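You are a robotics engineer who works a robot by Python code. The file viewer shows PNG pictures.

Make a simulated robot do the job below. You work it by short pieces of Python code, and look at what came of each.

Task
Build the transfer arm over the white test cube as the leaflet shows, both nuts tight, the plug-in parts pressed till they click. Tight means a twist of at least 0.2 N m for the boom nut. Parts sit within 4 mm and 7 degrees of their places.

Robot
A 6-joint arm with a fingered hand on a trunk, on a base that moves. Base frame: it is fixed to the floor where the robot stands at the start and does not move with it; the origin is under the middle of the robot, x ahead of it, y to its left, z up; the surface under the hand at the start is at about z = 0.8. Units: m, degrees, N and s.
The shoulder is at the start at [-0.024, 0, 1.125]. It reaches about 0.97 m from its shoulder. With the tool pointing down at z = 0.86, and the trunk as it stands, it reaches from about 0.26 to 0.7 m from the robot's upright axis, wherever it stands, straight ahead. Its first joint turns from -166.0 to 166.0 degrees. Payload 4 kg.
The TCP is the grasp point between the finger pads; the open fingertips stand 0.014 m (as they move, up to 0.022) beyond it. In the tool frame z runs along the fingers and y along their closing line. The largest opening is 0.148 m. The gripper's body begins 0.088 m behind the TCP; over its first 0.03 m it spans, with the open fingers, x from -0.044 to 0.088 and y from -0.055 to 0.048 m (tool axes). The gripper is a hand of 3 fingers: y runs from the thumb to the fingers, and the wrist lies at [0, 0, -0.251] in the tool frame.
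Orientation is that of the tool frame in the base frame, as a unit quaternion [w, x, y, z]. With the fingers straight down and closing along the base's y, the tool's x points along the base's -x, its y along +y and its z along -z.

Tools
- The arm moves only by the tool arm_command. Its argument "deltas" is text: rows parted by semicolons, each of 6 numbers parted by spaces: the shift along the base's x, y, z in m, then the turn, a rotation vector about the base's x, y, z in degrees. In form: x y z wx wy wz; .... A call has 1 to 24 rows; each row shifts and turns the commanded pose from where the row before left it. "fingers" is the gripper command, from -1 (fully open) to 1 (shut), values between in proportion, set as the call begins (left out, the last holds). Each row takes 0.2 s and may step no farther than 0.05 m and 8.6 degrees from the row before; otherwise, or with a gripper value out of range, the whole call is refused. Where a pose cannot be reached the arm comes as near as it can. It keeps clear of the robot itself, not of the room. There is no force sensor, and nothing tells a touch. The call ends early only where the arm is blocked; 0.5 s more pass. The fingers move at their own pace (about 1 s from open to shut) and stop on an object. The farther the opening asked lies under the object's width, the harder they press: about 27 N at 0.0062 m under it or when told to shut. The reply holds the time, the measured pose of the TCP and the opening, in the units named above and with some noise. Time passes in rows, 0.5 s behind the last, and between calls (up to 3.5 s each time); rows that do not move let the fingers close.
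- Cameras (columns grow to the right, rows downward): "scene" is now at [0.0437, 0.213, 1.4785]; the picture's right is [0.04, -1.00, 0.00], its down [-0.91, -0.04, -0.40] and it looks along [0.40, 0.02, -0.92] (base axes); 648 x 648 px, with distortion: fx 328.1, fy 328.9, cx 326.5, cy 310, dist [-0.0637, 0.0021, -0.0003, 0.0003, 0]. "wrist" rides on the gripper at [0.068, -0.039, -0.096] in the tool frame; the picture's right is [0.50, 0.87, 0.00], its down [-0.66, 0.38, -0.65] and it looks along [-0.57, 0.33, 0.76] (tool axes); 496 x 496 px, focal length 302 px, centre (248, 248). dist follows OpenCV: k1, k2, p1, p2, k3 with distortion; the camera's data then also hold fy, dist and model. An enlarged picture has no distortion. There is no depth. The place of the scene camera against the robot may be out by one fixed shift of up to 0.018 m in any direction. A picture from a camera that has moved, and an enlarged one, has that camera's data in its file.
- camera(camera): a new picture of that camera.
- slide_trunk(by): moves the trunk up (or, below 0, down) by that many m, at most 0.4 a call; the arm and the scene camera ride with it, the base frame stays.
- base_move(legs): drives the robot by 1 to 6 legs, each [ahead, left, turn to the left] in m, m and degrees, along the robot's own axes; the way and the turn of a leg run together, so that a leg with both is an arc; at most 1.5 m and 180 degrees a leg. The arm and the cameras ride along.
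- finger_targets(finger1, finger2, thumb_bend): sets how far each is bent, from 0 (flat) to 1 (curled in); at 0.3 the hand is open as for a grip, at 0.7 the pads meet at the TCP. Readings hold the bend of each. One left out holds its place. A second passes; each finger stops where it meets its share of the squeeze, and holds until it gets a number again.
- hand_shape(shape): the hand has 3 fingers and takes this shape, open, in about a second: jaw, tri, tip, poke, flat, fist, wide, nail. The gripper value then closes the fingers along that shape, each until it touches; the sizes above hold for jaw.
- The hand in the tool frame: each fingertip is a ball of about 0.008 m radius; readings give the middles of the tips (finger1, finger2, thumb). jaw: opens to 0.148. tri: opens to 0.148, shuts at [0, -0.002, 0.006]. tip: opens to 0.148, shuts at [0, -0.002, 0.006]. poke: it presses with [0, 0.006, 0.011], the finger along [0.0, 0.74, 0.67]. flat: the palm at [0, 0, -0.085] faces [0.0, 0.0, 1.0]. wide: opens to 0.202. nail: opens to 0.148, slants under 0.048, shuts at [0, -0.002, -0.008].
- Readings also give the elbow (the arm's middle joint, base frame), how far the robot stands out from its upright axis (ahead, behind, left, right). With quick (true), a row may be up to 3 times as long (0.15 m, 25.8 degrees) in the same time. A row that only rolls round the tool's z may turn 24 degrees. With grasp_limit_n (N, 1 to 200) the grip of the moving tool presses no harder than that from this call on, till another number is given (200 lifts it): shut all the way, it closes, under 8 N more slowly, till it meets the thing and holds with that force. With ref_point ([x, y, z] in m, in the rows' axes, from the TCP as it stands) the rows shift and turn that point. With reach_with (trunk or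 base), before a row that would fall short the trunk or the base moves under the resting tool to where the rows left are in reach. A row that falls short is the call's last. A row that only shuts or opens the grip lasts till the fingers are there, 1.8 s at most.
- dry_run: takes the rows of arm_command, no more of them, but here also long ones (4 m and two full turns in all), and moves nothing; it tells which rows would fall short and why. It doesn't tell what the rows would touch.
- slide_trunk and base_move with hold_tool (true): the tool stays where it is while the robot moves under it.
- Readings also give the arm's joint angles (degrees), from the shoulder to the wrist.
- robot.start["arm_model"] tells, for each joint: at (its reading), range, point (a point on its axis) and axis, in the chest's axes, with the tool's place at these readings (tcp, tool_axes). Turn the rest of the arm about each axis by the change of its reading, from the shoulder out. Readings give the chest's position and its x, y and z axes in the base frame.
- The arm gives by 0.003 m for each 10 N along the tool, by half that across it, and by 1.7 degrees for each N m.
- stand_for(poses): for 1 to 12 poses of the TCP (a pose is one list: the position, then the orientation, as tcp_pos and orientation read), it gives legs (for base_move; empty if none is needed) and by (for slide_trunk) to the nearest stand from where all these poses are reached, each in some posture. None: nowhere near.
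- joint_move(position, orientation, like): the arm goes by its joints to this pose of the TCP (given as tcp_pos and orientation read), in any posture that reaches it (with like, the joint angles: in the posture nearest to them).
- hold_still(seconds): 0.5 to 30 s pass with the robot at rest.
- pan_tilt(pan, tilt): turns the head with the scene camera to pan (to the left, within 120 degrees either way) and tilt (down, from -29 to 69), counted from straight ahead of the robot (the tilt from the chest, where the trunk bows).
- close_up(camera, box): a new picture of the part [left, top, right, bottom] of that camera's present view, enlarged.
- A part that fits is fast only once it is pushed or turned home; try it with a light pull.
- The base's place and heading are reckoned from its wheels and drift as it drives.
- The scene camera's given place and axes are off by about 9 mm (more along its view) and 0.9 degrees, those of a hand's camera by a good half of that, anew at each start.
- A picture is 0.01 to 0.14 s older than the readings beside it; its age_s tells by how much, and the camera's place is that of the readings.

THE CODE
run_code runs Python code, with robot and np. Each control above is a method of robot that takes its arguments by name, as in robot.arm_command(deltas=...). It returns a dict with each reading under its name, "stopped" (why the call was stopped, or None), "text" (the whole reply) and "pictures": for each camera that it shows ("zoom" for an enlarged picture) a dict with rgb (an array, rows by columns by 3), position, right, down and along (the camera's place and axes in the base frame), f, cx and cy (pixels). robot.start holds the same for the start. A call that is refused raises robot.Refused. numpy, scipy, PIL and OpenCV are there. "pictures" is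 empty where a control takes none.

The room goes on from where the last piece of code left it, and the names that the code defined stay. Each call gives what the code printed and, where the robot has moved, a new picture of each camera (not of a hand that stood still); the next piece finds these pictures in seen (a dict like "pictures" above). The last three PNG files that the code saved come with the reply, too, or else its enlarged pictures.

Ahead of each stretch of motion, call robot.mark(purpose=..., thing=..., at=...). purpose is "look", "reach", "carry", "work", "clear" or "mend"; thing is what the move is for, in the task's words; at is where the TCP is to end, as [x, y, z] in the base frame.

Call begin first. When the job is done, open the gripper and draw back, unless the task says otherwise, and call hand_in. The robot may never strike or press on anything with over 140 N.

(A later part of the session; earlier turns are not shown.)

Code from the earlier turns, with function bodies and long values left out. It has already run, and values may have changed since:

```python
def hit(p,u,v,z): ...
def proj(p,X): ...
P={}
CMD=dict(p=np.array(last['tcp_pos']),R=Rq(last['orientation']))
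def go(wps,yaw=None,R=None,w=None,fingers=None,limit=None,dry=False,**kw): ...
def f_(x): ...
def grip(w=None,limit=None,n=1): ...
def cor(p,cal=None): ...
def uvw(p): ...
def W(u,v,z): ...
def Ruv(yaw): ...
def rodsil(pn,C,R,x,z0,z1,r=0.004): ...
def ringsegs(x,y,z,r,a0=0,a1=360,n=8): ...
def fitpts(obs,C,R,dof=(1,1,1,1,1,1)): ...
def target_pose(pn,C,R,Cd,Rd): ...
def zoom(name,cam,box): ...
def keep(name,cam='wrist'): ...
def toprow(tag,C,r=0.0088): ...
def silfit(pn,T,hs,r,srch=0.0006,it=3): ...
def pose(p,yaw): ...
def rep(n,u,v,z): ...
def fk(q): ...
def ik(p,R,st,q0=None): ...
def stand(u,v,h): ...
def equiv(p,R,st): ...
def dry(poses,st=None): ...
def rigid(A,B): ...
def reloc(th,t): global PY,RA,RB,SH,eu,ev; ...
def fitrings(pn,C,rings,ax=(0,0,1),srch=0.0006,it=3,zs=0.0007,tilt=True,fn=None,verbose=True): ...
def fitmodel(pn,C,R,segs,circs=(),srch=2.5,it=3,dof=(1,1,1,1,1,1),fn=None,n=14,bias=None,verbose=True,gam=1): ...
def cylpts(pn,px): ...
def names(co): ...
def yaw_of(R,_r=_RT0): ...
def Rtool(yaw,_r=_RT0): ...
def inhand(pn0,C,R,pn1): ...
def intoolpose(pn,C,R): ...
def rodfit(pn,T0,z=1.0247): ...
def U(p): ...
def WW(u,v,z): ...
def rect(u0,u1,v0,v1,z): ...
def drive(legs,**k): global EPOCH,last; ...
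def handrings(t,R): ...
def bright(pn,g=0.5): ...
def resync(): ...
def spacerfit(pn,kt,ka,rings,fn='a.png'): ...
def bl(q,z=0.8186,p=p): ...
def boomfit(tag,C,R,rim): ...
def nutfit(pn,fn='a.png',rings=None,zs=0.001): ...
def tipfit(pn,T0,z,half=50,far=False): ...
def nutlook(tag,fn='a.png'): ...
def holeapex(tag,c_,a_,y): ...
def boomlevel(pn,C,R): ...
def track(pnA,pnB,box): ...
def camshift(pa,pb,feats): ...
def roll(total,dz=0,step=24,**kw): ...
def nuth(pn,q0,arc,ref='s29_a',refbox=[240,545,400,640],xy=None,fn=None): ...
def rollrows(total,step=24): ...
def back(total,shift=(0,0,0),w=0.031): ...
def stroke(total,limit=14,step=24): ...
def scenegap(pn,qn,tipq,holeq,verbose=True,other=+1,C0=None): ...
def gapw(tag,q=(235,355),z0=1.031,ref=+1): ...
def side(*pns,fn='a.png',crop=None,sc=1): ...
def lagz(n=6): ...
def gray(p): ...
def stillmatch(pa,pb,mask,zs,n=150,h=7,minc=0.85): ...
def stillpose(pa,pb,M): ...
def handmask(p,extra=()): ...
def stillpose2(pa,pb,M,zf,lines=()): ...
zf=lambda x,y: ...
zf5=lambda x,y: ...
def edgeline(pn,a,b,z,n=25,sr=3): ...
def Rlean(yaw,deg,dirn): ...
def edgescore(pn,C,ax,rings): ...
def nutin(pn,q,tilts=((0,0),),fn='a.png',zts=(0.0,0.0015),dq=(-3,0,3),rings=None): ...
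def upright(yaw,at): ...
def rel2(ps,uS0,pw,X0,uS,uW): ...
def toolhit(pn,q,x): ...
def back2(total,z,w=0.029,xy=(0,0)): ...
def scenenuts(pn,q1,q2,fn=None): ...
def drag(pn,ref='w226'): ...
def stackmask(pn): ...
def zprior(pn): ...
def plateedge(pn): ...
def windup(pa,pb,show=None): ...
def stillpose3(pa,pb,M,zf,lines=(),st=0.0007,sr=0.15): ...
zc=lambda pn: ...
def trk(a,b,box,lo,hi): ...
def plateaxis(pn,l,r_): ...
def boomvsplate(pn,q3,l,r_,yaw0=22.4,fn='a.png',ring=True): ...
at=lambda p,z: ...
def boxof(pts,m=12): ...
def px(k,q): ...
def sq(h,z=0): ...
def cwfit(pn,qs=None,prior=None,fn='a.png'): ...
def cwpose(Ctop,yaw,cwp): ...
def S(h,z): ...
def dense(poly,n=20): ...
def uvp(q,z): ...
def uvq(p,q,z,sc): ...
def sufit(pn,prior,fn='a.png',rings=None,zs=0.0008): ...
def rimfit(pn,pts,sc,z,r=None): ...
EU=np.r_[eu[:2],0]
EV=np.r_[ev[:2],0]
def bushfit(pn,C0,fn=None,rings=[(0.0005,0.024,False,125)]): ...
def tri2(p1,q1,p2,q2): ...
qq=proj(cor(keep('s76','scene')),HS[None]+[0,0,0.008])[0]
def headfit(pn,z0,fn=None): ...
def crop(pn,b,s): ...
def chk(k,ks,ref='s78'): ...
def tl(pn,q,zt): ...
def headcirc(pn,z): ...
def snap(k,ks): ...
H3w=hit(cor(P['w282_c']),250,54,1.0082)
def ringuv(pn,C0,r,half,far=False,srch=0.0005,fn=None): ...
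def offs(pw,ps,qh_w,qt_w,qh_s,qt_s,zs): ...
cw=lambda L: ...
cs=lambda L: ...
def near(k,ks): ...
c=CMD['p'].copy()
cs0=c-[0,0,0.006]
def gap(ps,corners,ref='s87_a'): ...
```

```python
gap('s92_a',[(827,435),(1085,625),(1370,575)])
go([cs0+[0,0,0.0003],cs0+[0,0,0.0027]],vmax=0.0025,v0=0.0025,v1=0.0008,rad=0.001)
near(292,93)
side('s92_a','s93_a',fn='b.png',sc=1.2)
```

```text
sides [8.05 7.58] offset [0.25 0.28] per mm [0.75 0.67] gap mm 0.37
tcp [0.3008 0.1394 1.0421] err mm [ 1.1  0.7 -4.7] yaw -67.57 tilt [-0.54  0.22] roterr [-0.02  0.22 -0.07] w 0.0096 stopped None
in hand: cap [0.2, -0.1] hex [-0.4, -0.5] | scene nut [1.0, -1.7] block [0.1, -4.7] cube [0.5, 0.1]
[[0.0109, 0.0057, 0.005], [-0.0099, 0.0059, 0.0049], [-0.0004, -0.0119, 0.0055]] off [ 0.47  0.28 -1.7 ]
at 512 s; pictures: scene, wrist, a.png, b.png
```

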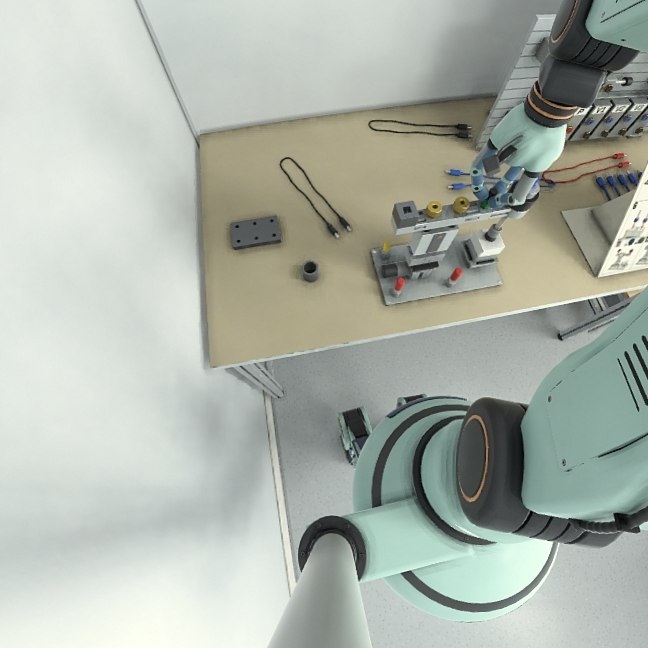

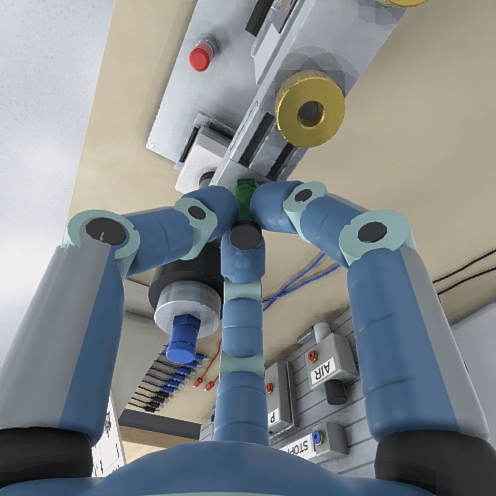

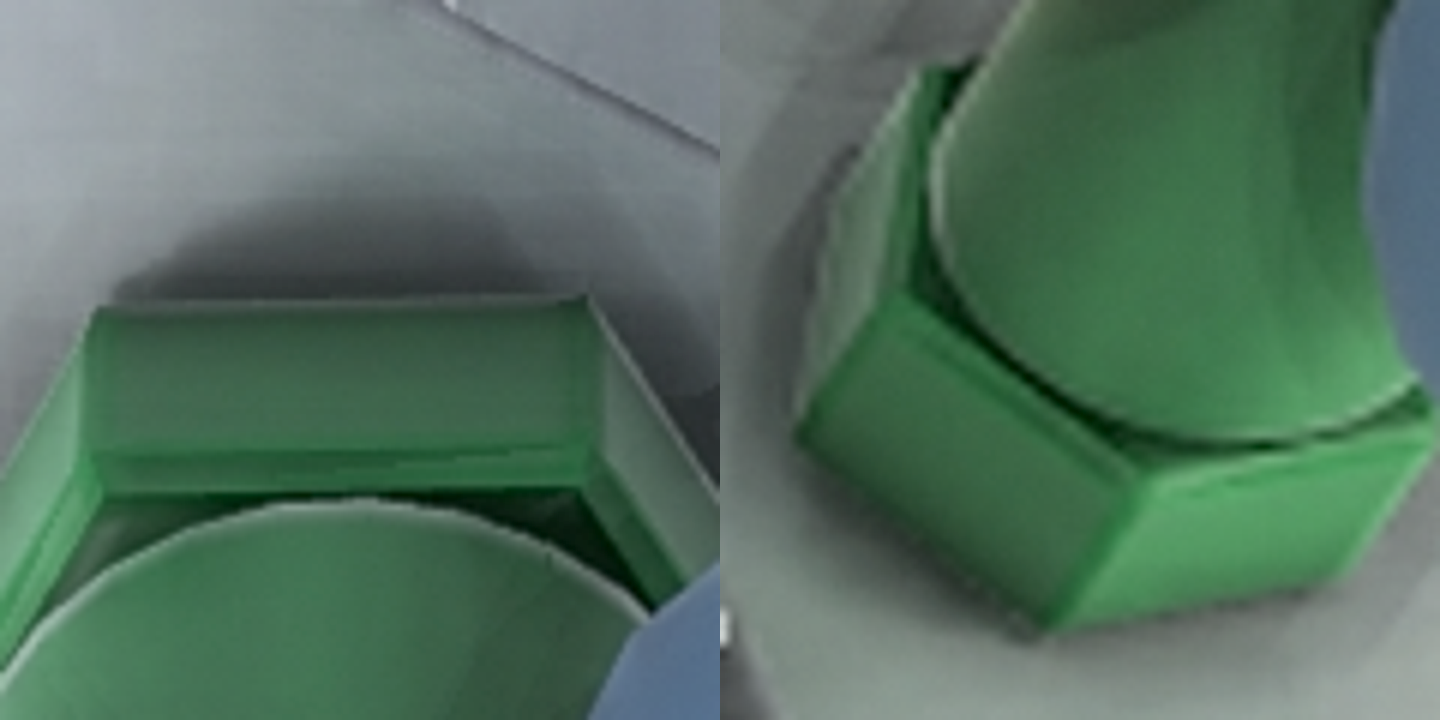

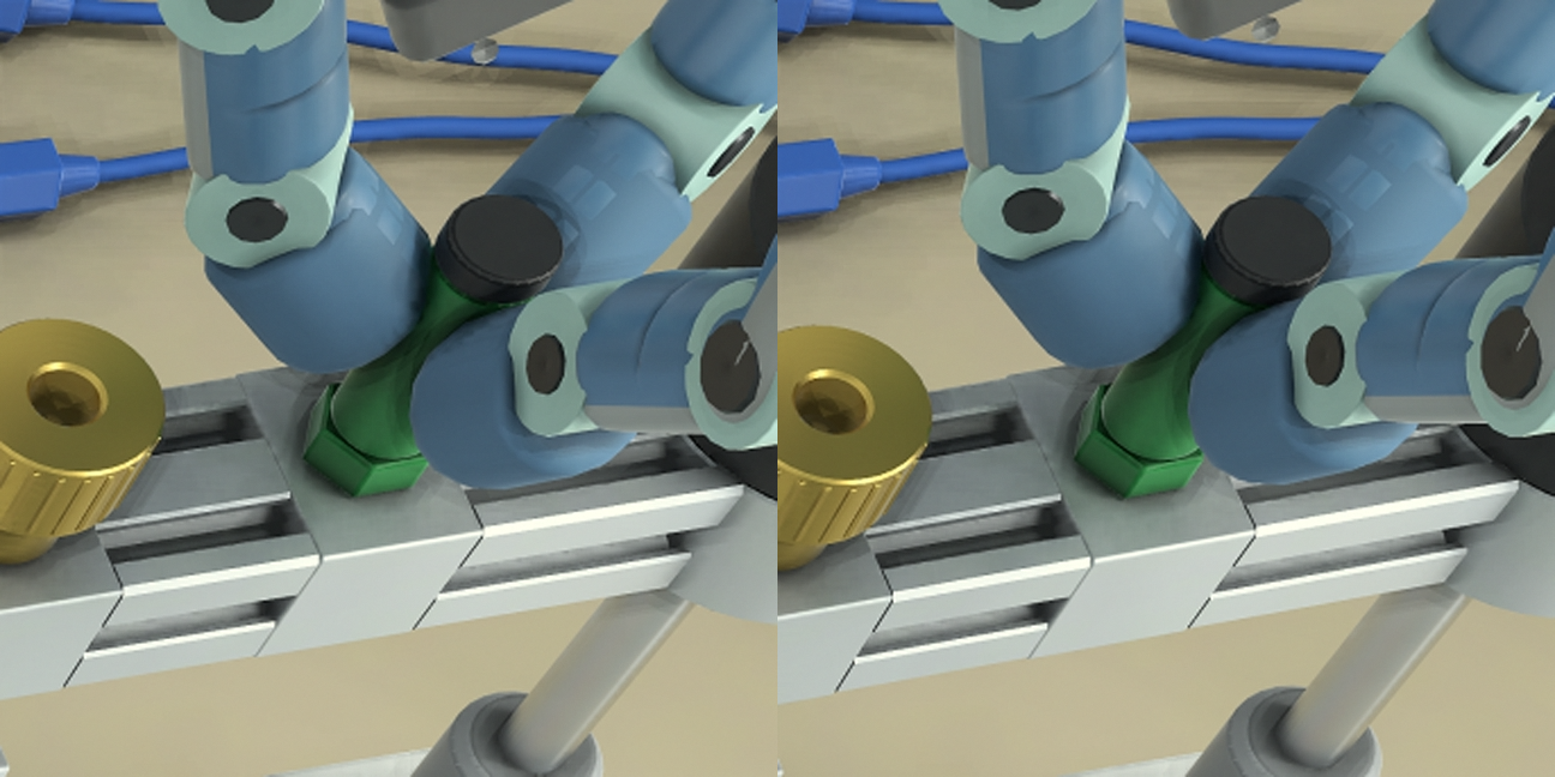

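```python
gap('s93_a',[(795,437),(1048,632),(1335,582)])
print('collar',track('s92_a','s93_a',(255,370,345,415)),'block',track('s92_a','s93_a',(215,440,420,560)))
print('wrist collar',track('w291_a','w292_a',(215,295,290,335)),'boom',track('w291_a','w292_a',(170,190,290,255)))
print('CMD over the seat',(CMD['p'][2]-cs0[2])*1e3-0.83)
```

```text
sides [8.05 7.62] offset [0.06 0.38] per mm [0.75 0.67] gap mm 0.29
collar (np.float64(-5.51), np.float64(0.79)) block (np.float64(-4.29), np.float64(0.8))
wrist collar (np.float64(-0.56), np.float64(-11.22)) boom (np.float64(-1.33), np.float64(-10.34))
CMD over the seat 1.8699999999994805
at 512 s; pictures: none, as the robot has not moved
```

```python
go([cs0+[0,0,0.0008]-0.0004*EV],vmax=0.001,v0=0.001,v1=0.001)
robot.mark(purpose='clear',thing='green plug',at=at(cs0,1.16).tolist())
grip(0.020)
near(293,94)
zoom('s94_c','scene',[455,195,535,275])
f=lambda t:np.round(t,1).tolist()
print('vs. boom on axis: nut',f(track('s73_b','s94_c',(20,40,115,120))),'cup',f(track('s73_b','s94_c',(255,250,385,360))),'ring',f(track('s73_b','s94_c',(400,130,560,215))),'cube',f(track('s73_b','s94_c',(180,420,300,520))))
side('s73_b','s94_c',fn='b.png',sc=1.2)
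```

```text
tcp [0.3004 0.1389 1.0416] err mm [ 1.   0.3 -3.3] yaw -67.57 tilt [-0.38  0.25] roterr [ 0.01  0.06 -0.07] w 0.0097 stopped None
tcp [0.3003 0.1389 1.0419] err mm [ 0.9  0.3 -3. ] yaw -67.57 tilt [-0.54  0.22] roterr [-0.02  0.22 -0.07] w 0.0209 stopped None
tips [[0.0154, 0.0088, 0.0049], [-0.0142, 0.0088, 0.0047], [0.0002, -0.0168, 0.0045]] bend [0.65, 0.66, 0.64]
in hand: cap [4.8, 28.8] hex [4.2, 2.0] | scene nut [1.0, -2.0] block [-0.2, -4.1] cube [-0.0, -0.1]
[[0.0154, 0.0088, 0.0049], [-0.0142, 0.0088, 0.0047], [0.0002, -0.0168, 0.0045]] off [ 0.3  -0.03 -1.03]
vs. boom on axis: nut [-0.8, -1.0] cup [-2.7, -4.1] ring [-2.3, -6.1] cube [-0.1, -0.0]
at 514 s; pictures: scene, wrist, a.png, b.png
```

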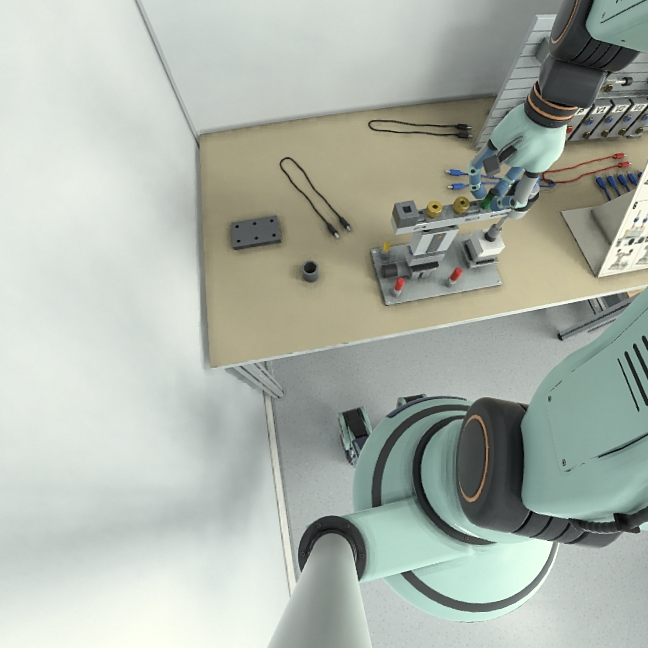

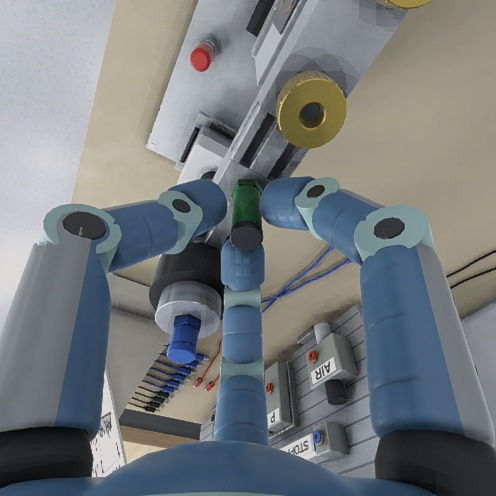

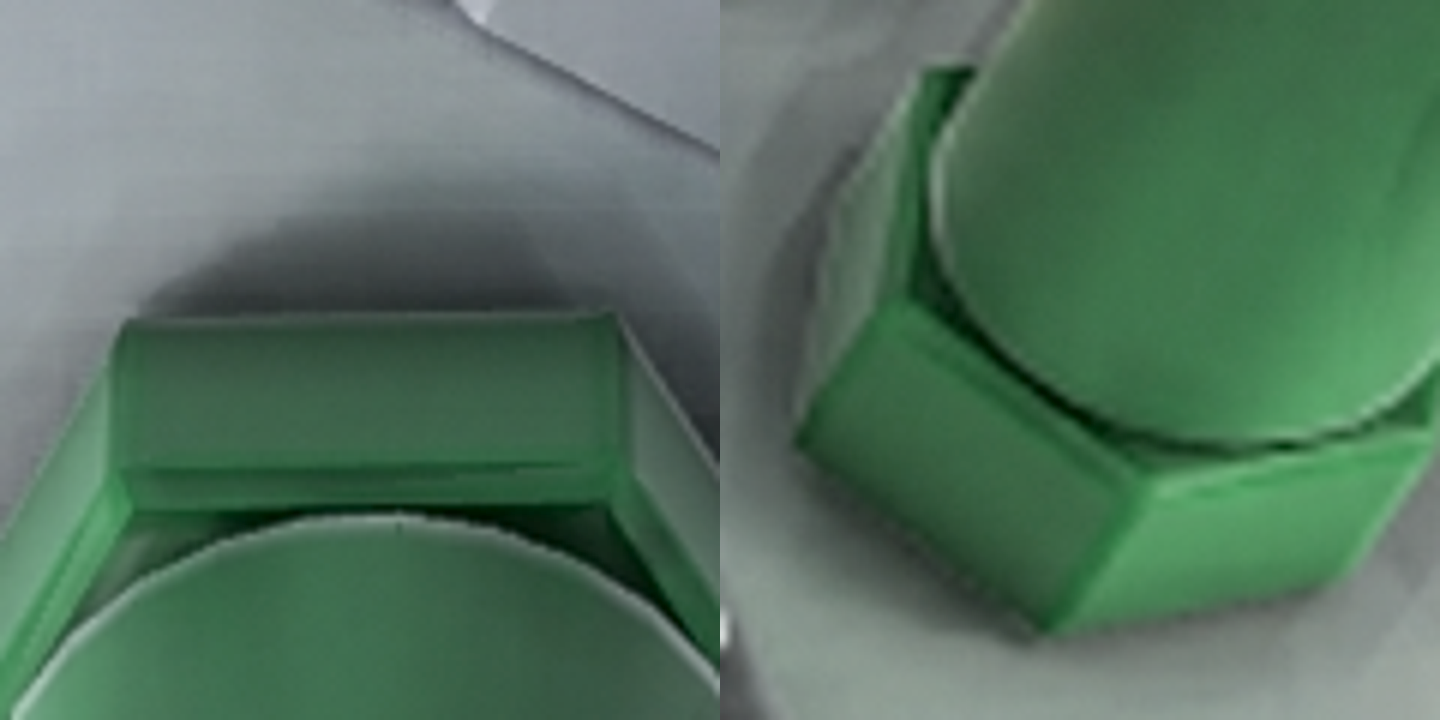

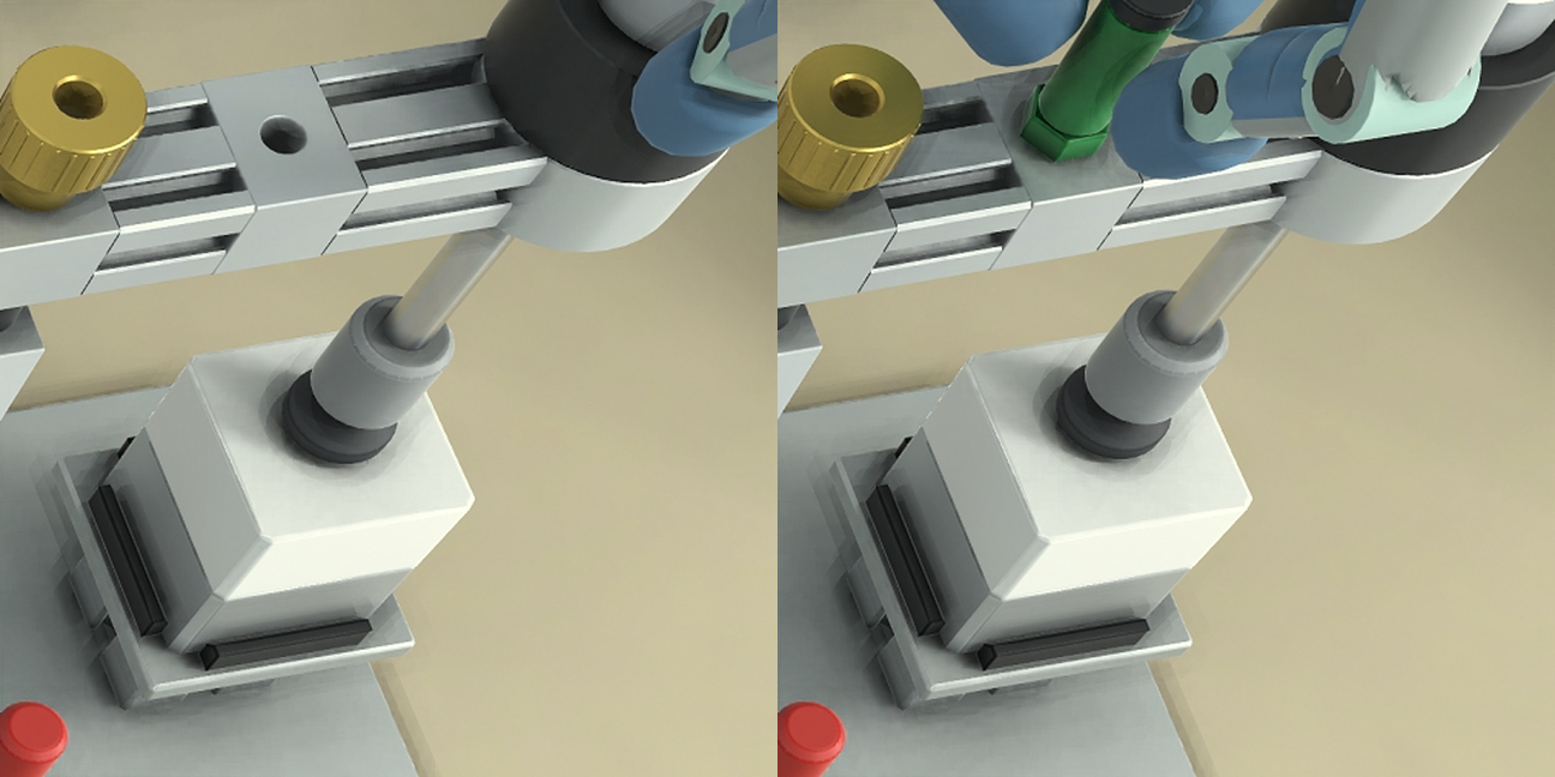

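```python
c=CMD['p'].copy();tg=at(c-0.05*EV,1.19)
robot.mark(purpose='clear',thing='transfer arm',at=tg.tolist())
go([at(c,1.10),tg],yaw=-67.5,dry=True)
go([at(c,1.10)],vmax=0.02,v0=0.006,acc=0.006,v1=0.02)
go([tg],yaw=-67.5,fingers=-1,vmax=0.025,v0=0.018,v1=0.008,acc=0.008)
zoom('s95_a','scene',[360,150,560,320]) if False else None
zoom('s95_a','scene',[360,140,560,340]);side('s95_a',fn='a.png',sc=2)
keep('w294');side('w294',fn='b.png',sc=2)
```

```text
7 every row is in reach
tcp [0.3013 0.1395 1.0974] err mm [ 1.9  0.9 -2.6] yaw -67.57 tilt [-0.38  0.25] roterr [ 0.01  0.06 -0.07] w 0.0196 stopped None
tcp [0.255  0.1195 1.1858] err mm [ 1.3  1.3 -4.2] yaw -67.73 tilt [ 0.03 -0.16] roterr [-0.16 -0.03 -0.23] w 0.1477 stopped None
at 517 s; pictures: scene, wrist, a.png, b.png
```

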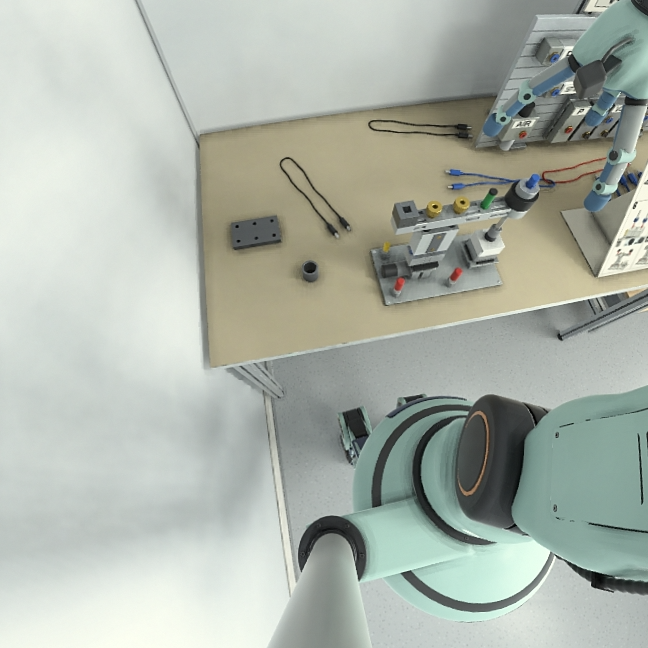

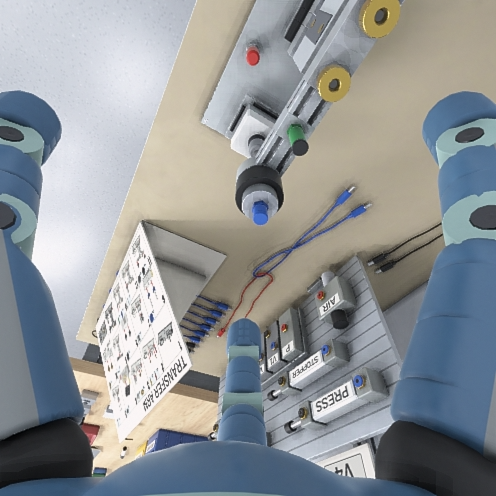

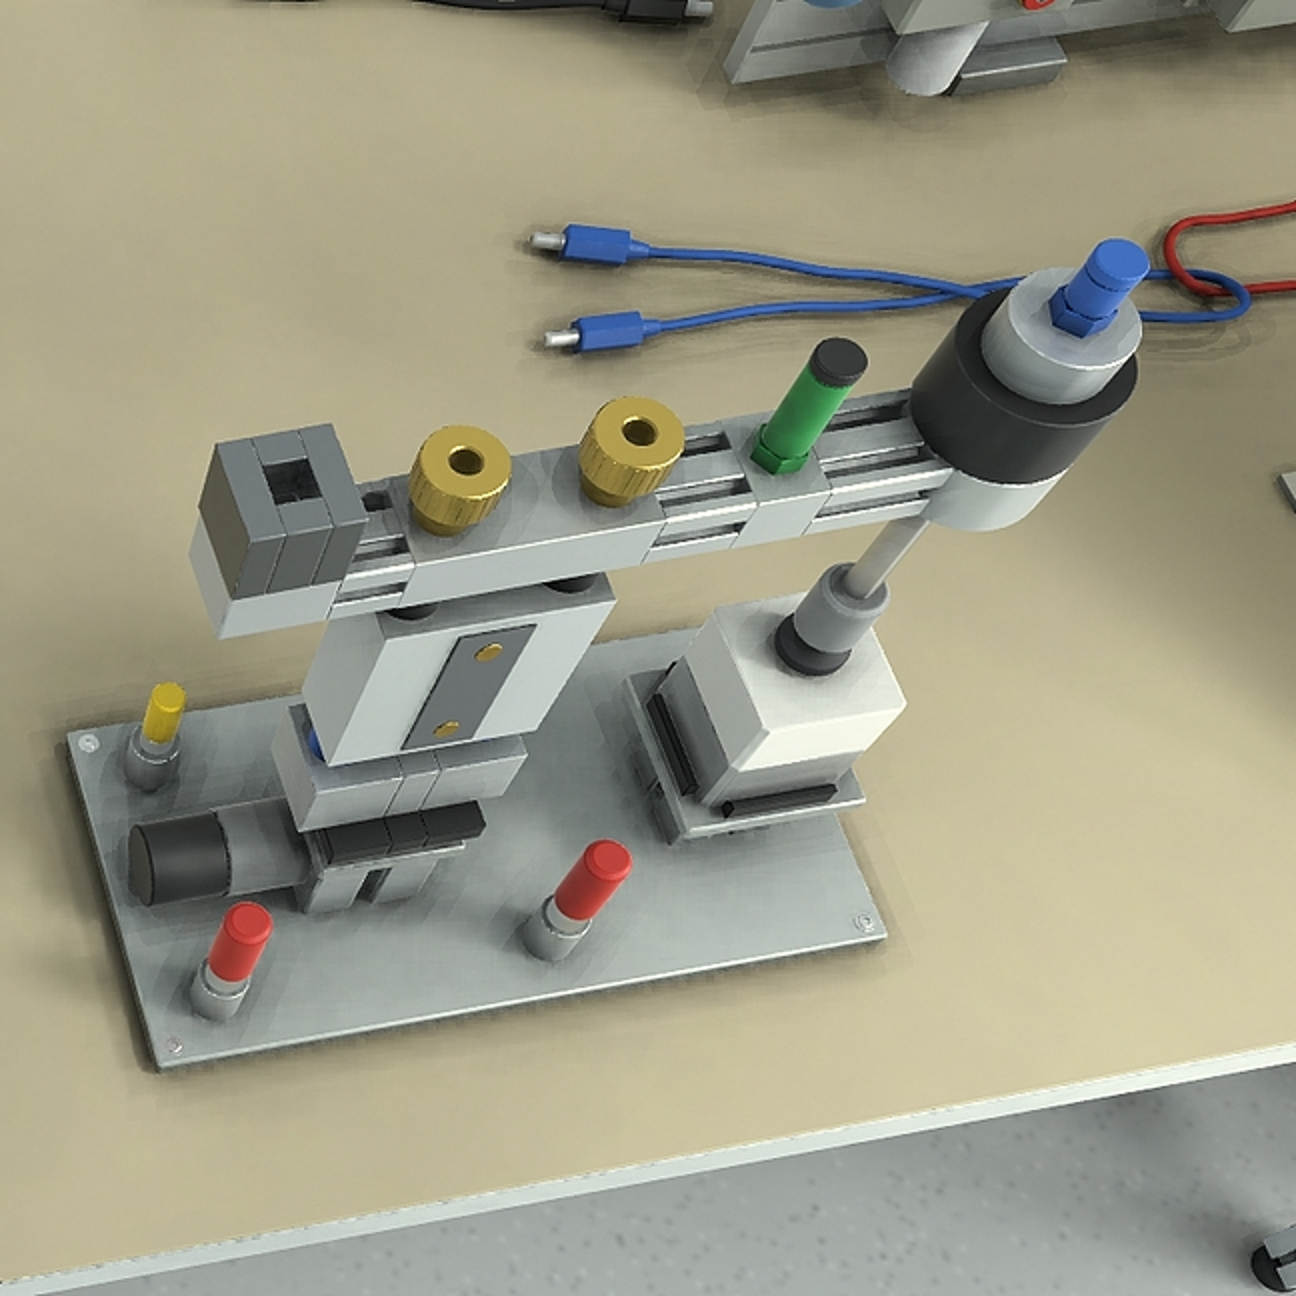

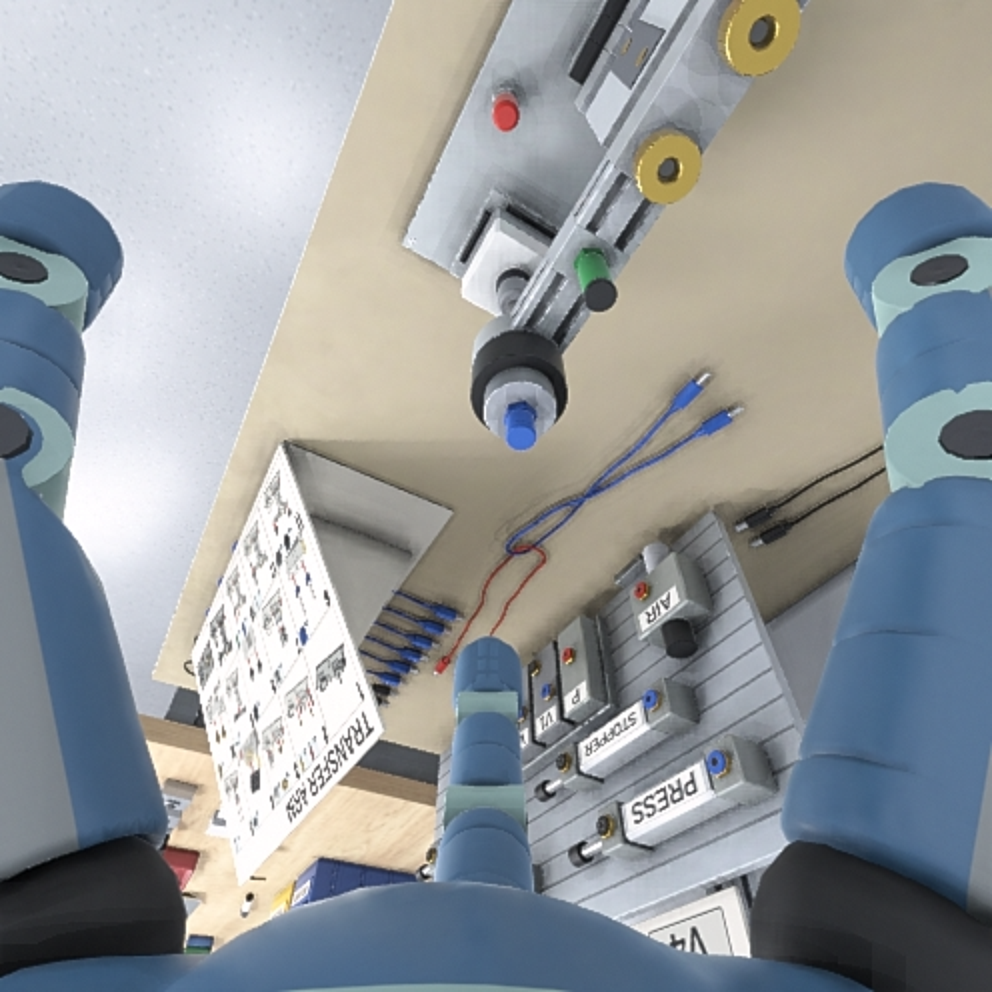

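```python
zoom('s95_c','scene',[455,195,535,275]);zoom('s95_p','scene',[475,165,545,235]);zoom('s95_n','scene',[415,180,485,250])
zoom('w294_a','wrist',[215,100,335,220]);zoom('w294_n','wrist',[300,0,410,110])
f=lambda t:np.round(t,1).tolist()
print('since letting go: ring',f(track('s94_c','s95_c',(400,150,560,215))),'cup',f(track('s94_c','s95_c',(255,250,385,360))),'cube',f(track('s94_c','s95_c',(180,420,300,520))))
side('s95_p','s95_n',fn='a.png',sc=1.2);side('w294_a',fn='b.png',sc=2);side('s95_c',fn='c.png',sc=1.5)
pw=cor(keep('w294f'));ps=cor(P['s95_a'])
for nm,qw,qs in [('nut1',(762/2,33/2),(465/2,460/2)),('nut2',(670/2,168/2),(639/2,431/2)),('green top',(600/2,294/2),(841/2,358/2)),('blue top',(521/2,435/2),(1122/2,260/2))]:
    print(nm,[np.round(uvw(x)*1e3,1) for x in tri2(pw,qw,ps,qs)])
```

```text
since letting go: ring [-0.5, -0.2] cup [-0.1, -0.2] cube [-0.3, -0.2]
nut1 [array([ -24.1,   -2.5, 1031. ]), array([ -24.9,   -1.2, 1031.6])]
nut2 [array([  22.8,   -4. , 1032.6]), array([  22.3,   -3.1, 1032.8])]
green top [array([  71.4,   -4.7, 1048.5]), array([  70.7,   -3.6, 1048.7])]
blue top [array([ 134.5,   -6. , 1069.9]), array([ 134. ,   -5.4, 1069.8])]
at 517 s; pictures: a.png, b.png, c.png
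```

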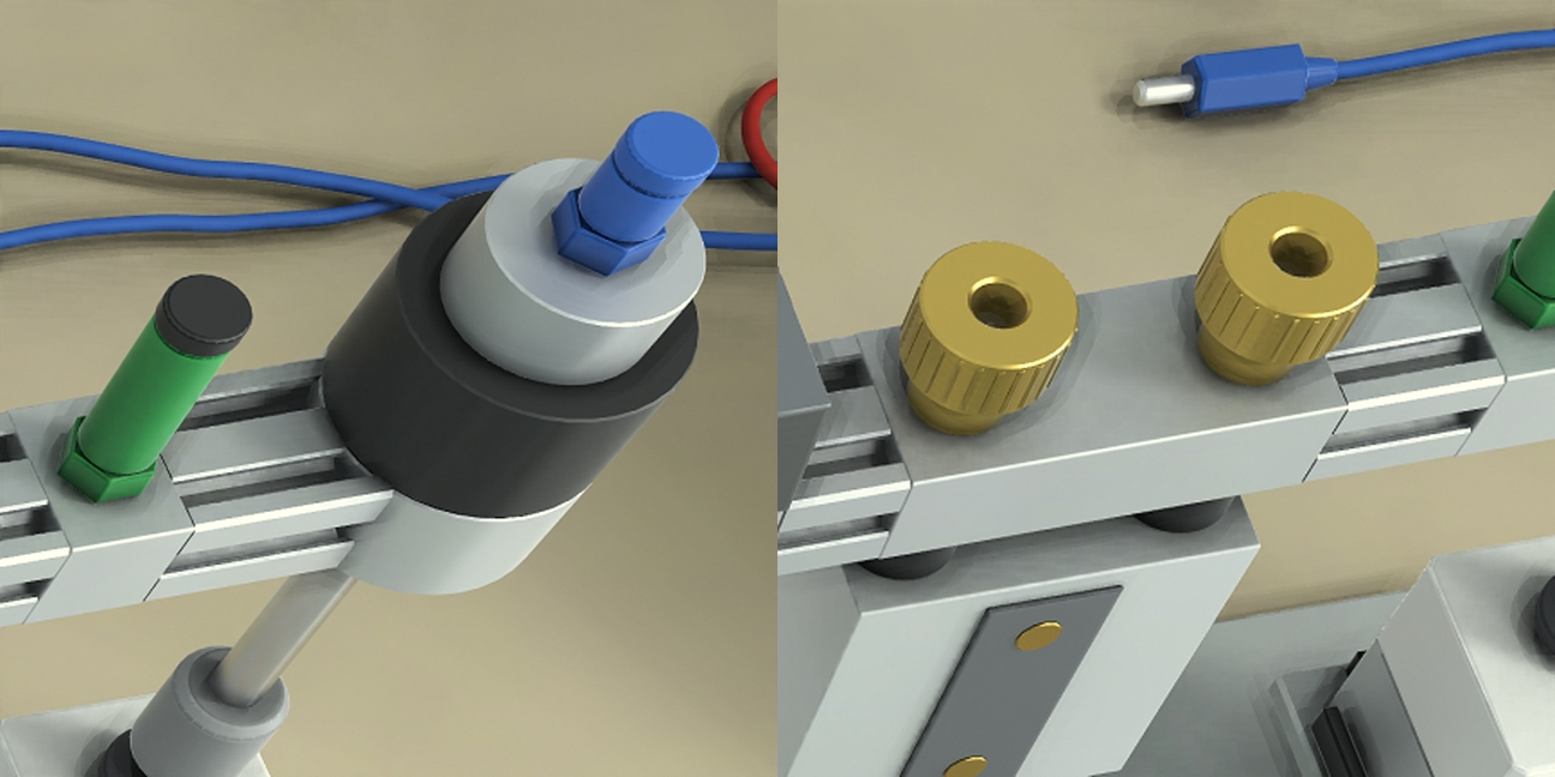

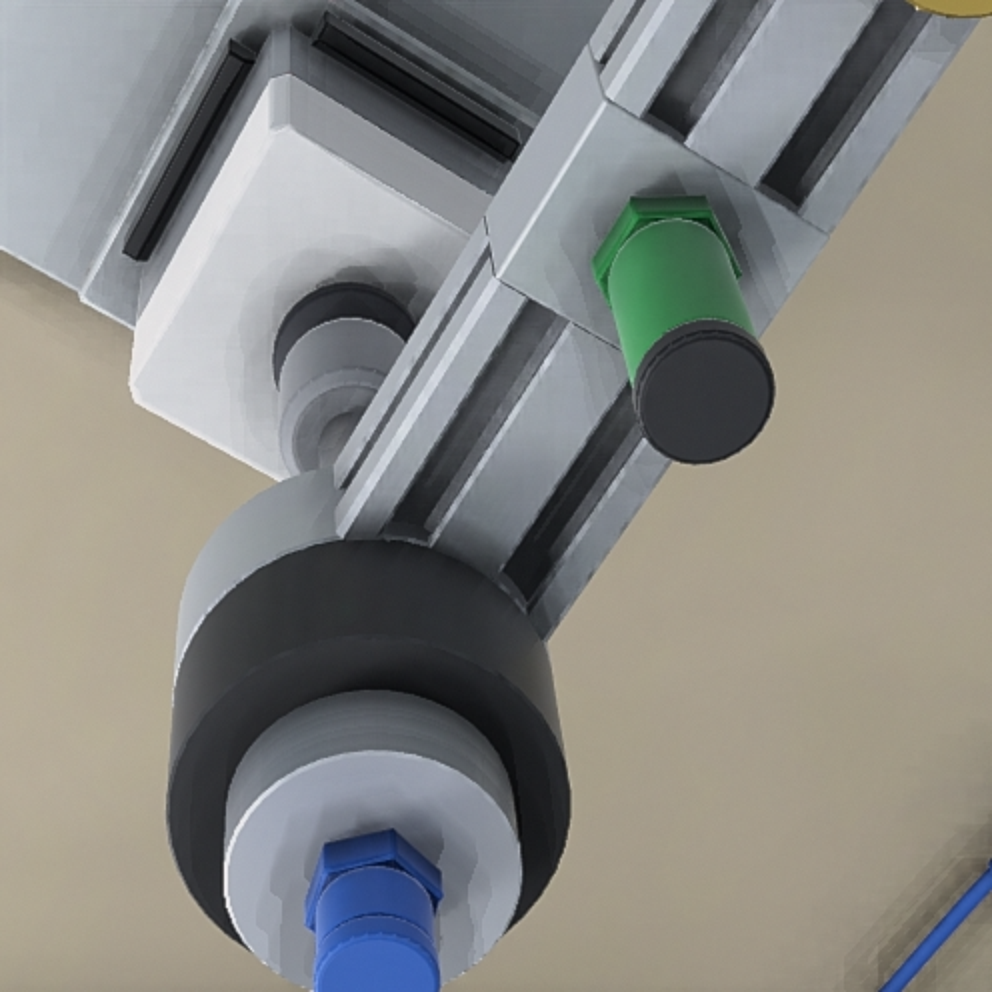

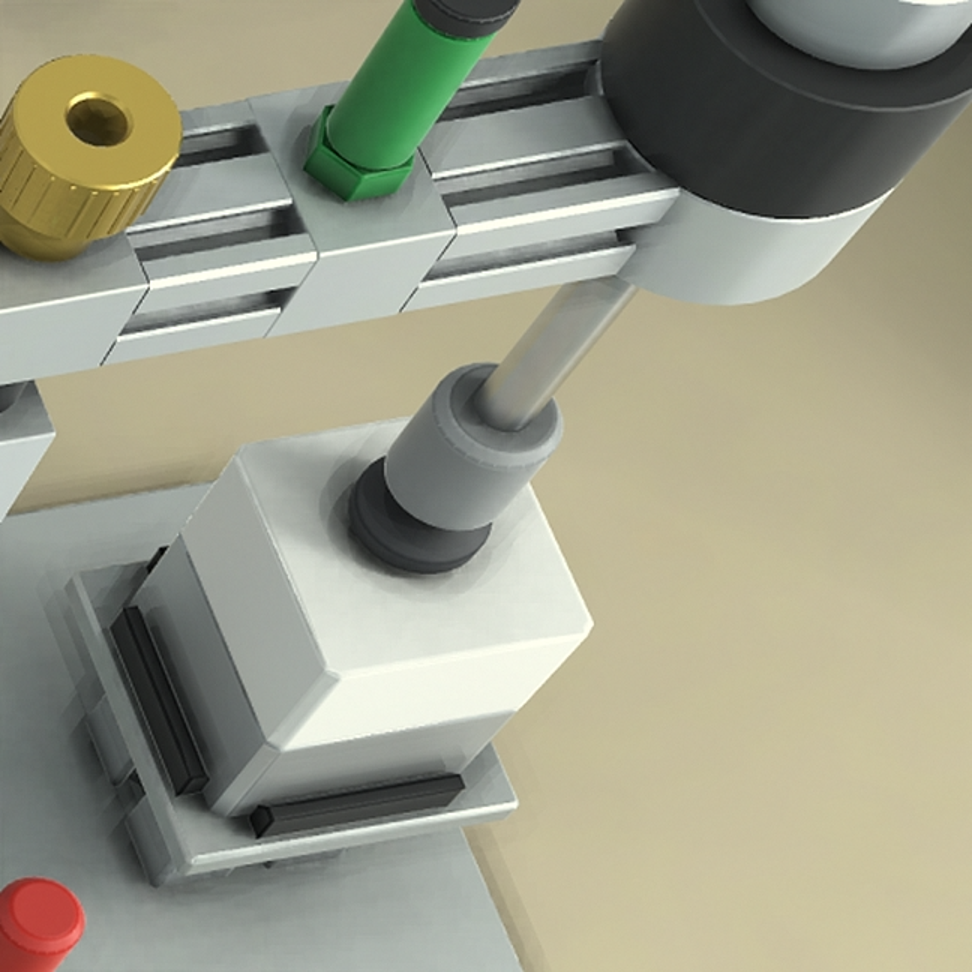

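```python
ps=cor(P['s95_c']);pw=cor(P['w294_a'])
U=lambda p,q,sc,z:uvw(hit(p,q[0]/sc,q[1]/sc,z))[:2]*1e3
a,b,c_=[U(ps,q,1.5,0.8945) for q in [(239,450),(334,674),(595,623)]];cs_=(a+c_)/2;side_=np.linalg.norm(a-b);print('cube side',side_,np.linalg.norm(c_-b),cs_)
a,b=[U(pw,q,2,0.8945) for q in [(279,124),(127,393)]];e=(b-a)/np.linalg.norm(b-a);cw_=(a+b)/2+np.array([-e[1],e[0]])*np.linalg.norm(b-a)/2;print(np.linalg.norm(b-a),cw_)
for z in (0.897,0.8985,0.900):
    print(z,'scene',rimfit('s95_c',[(349,510),(362,545),(395,568),(430,574),(465,565),(488,540)],1.5,z,0.012)[0]-cs_,'wrist',rimfit('w294_a',[(274,350),(290,310),(345,283),(395,295),(415,325)],2,z,0.012)[0]-cw_)
```

```text
cube side 47.84279449921655 49.01007523349769 [137.6679  -5.0145]
48.580193715753246 [137.7458  -6.5762]
0.897 scene [0.1421 2.0545] wrist [0.3442 2.9362]
0.8985 scene [-0.9179  1.2845] wrist [-0.1258  2.6462]
0.9 scene [-1.9779  0.5145] wrist [-0.6058  2.3562]
at 517 s; pictures: none, as the robot has not moved
```

```python
zoom('w294_p','wrist',[185,0,325,140]);side('w294_p',fn='a.png',sc=2)
pf=cor(P['w294f']);pz=cor(P['w294_p'])
e0=proj(pz,hit(pf,250,12,0.805)[None])[0];e1=proj(pz,hit(pf,205,114,0.805)[None])[0]
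L,E=edgeline('w294_p',e0,e1,0.805,sr=5);e=L[1]-L[0];e/=np.linalg.norm(e);e*=np.sign(e@EU);n=np.array([-e[1],e[0],0]);m=L.mean(0)+0.0701*n
pw=cor(P['w294_a'])
hd=rimfit('w294_a',[(223,870),(255,795),(310,760),(370,751),(440,764),(495,805),(521,870),(500,945),(250,945)],2,1.0459);print(hd)
lp=rimfit('w294_a',[(274,350),(290,310),(345,283),(395,295),(415,325)],2,0.8985,0.012)
for nm,x in [('suction head',W(*(hd[0]/1e3),1.046)),('cup',W(*(lp[0]/1e3),0.8985)),('cube',W(*(cw_/1e3),0.895)),('nut1',hit(pf,381,16.5,1.0308)),('nut2',hit(pf,335,84,1.0308))]:print(nm,'off the plate axis %.2f mm'%((x-m)@n*1e3))
```

```text
w294_p dir 22.458 rms mm 0.06 len 141
(array([138.31,  -3.64]), np.float64(17.16), np.float64(0.31))
suction head off the plate axis 2.77 mm
cup off the plate axis 2.46 mm
cube off the plate axis -0.18 mm
nut1 off the plate axis -0.43 mm
nut2 off the plate axis -0.07 mm
at 517 s; pictures: a.png
```

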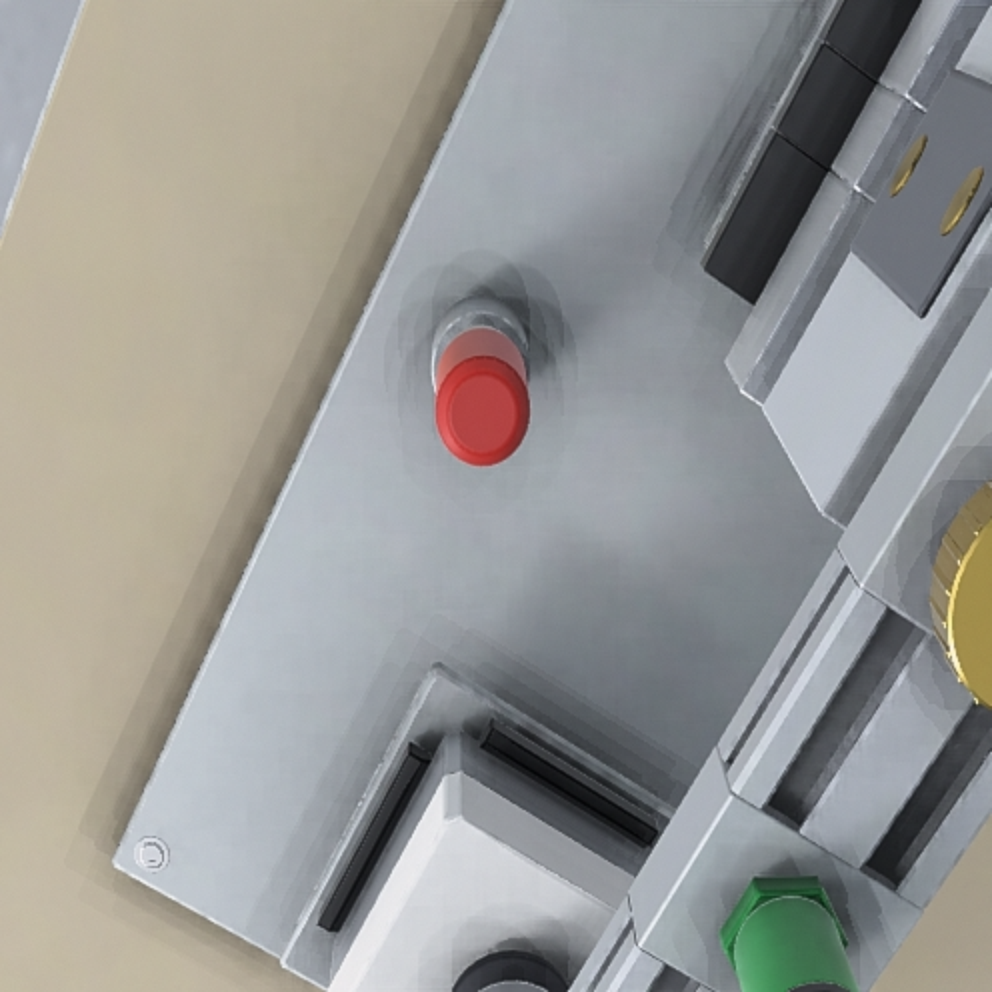

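```python
m,e,n=plateaxis('w282_c',[(71,10),(99,275)],[(425.5,10),(388,280)])
hd=rimfit('w282_a',[(490,124),(330,160),(240,225),(650,155),(760,225),(165,560),(250,655),(330,702),(660,703),(750,650),(812,578)],2,1.0459)
tp=hit(cor(P['w282_a']),494/2,723/2,1.0657);bs=bushfit('w282_c',W(*(hd[0]/1e3),1.0322),rings=[(0.0005,0.024,False,50)])
print(hd,'then: head %.2f plug top %.2f bush %.2f'%((W(*(hd[0]/1e3),1.046)-m)@n*1e3,(tp-m)@n*1e3,(bs-m)@n*1e3))
zoom('s95_q','scene',[int(v) for v in np.r_[qq-30,qq+30]])
sh=np.array(track('s85_a','s95_q',(130,400,240,500)));sp=np.array(track('s85_a','s95_q',(320,235,400,300)));cu=np.array(track('s85_b','s95_c',(180,420,300,520)))
J=np.array([[5.58,-1.03],[-2.64,-4.6]]).T;print('head moved (u,v)',np.linalg.solve(J,sh-cu*80/60),'plug',np.linalg.solve(J*1.04,sp-cu*80/60),'cup',np.linalg.solve(np.array([[3.63,-0.7],[-1.54,-3.17]]).T,np.array(track('s85_b','s95_c',(255,250,385,360)))-cu))
# the plate's end, for the offset along the boom
p=cor(P['w282_c']);en=np.mean([hit(p,105,292.5,0.805),hit(p,380,297.5,0.805)],0);print('head from the plate end',(en-W(*(hd[0]/1e3),1.046))@e*1e3)
pw=cor(P['w294_p']);print('cube from the plate end',(hit(pw,113/2,863/2,0.805)-W(*(cw_/1e3),0.895))@e*1e3)
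```

```text
w282_c dir 22.671 rms mm 0.11 len 100
w282_c dir 22.475 rms mm 0.06 len 103
plate yaw 22.57 width 140.4
bush [ 138.15   -4.25 1032.2 ]
(array([138.27,  -4.15]), np.float64(17.05), np.float64(0.12)) then: head 1.51 plug top 1.44 bush 1.41
head moved (u,v) [-0.3747  0.7723] plug [-0.5235  0.8711] cup [-0.4389  0.9329]
head from the plate end 45.3059180551432
cube from the plate end 46.0664007270042
at 517 s; pictures: 1283_zoom.png
```

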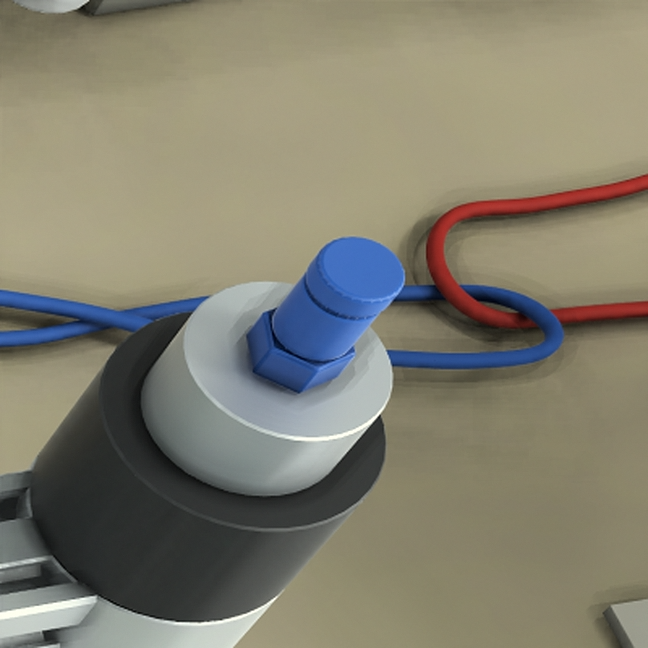

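Request:
hand_in()

```text
Handed in.
```

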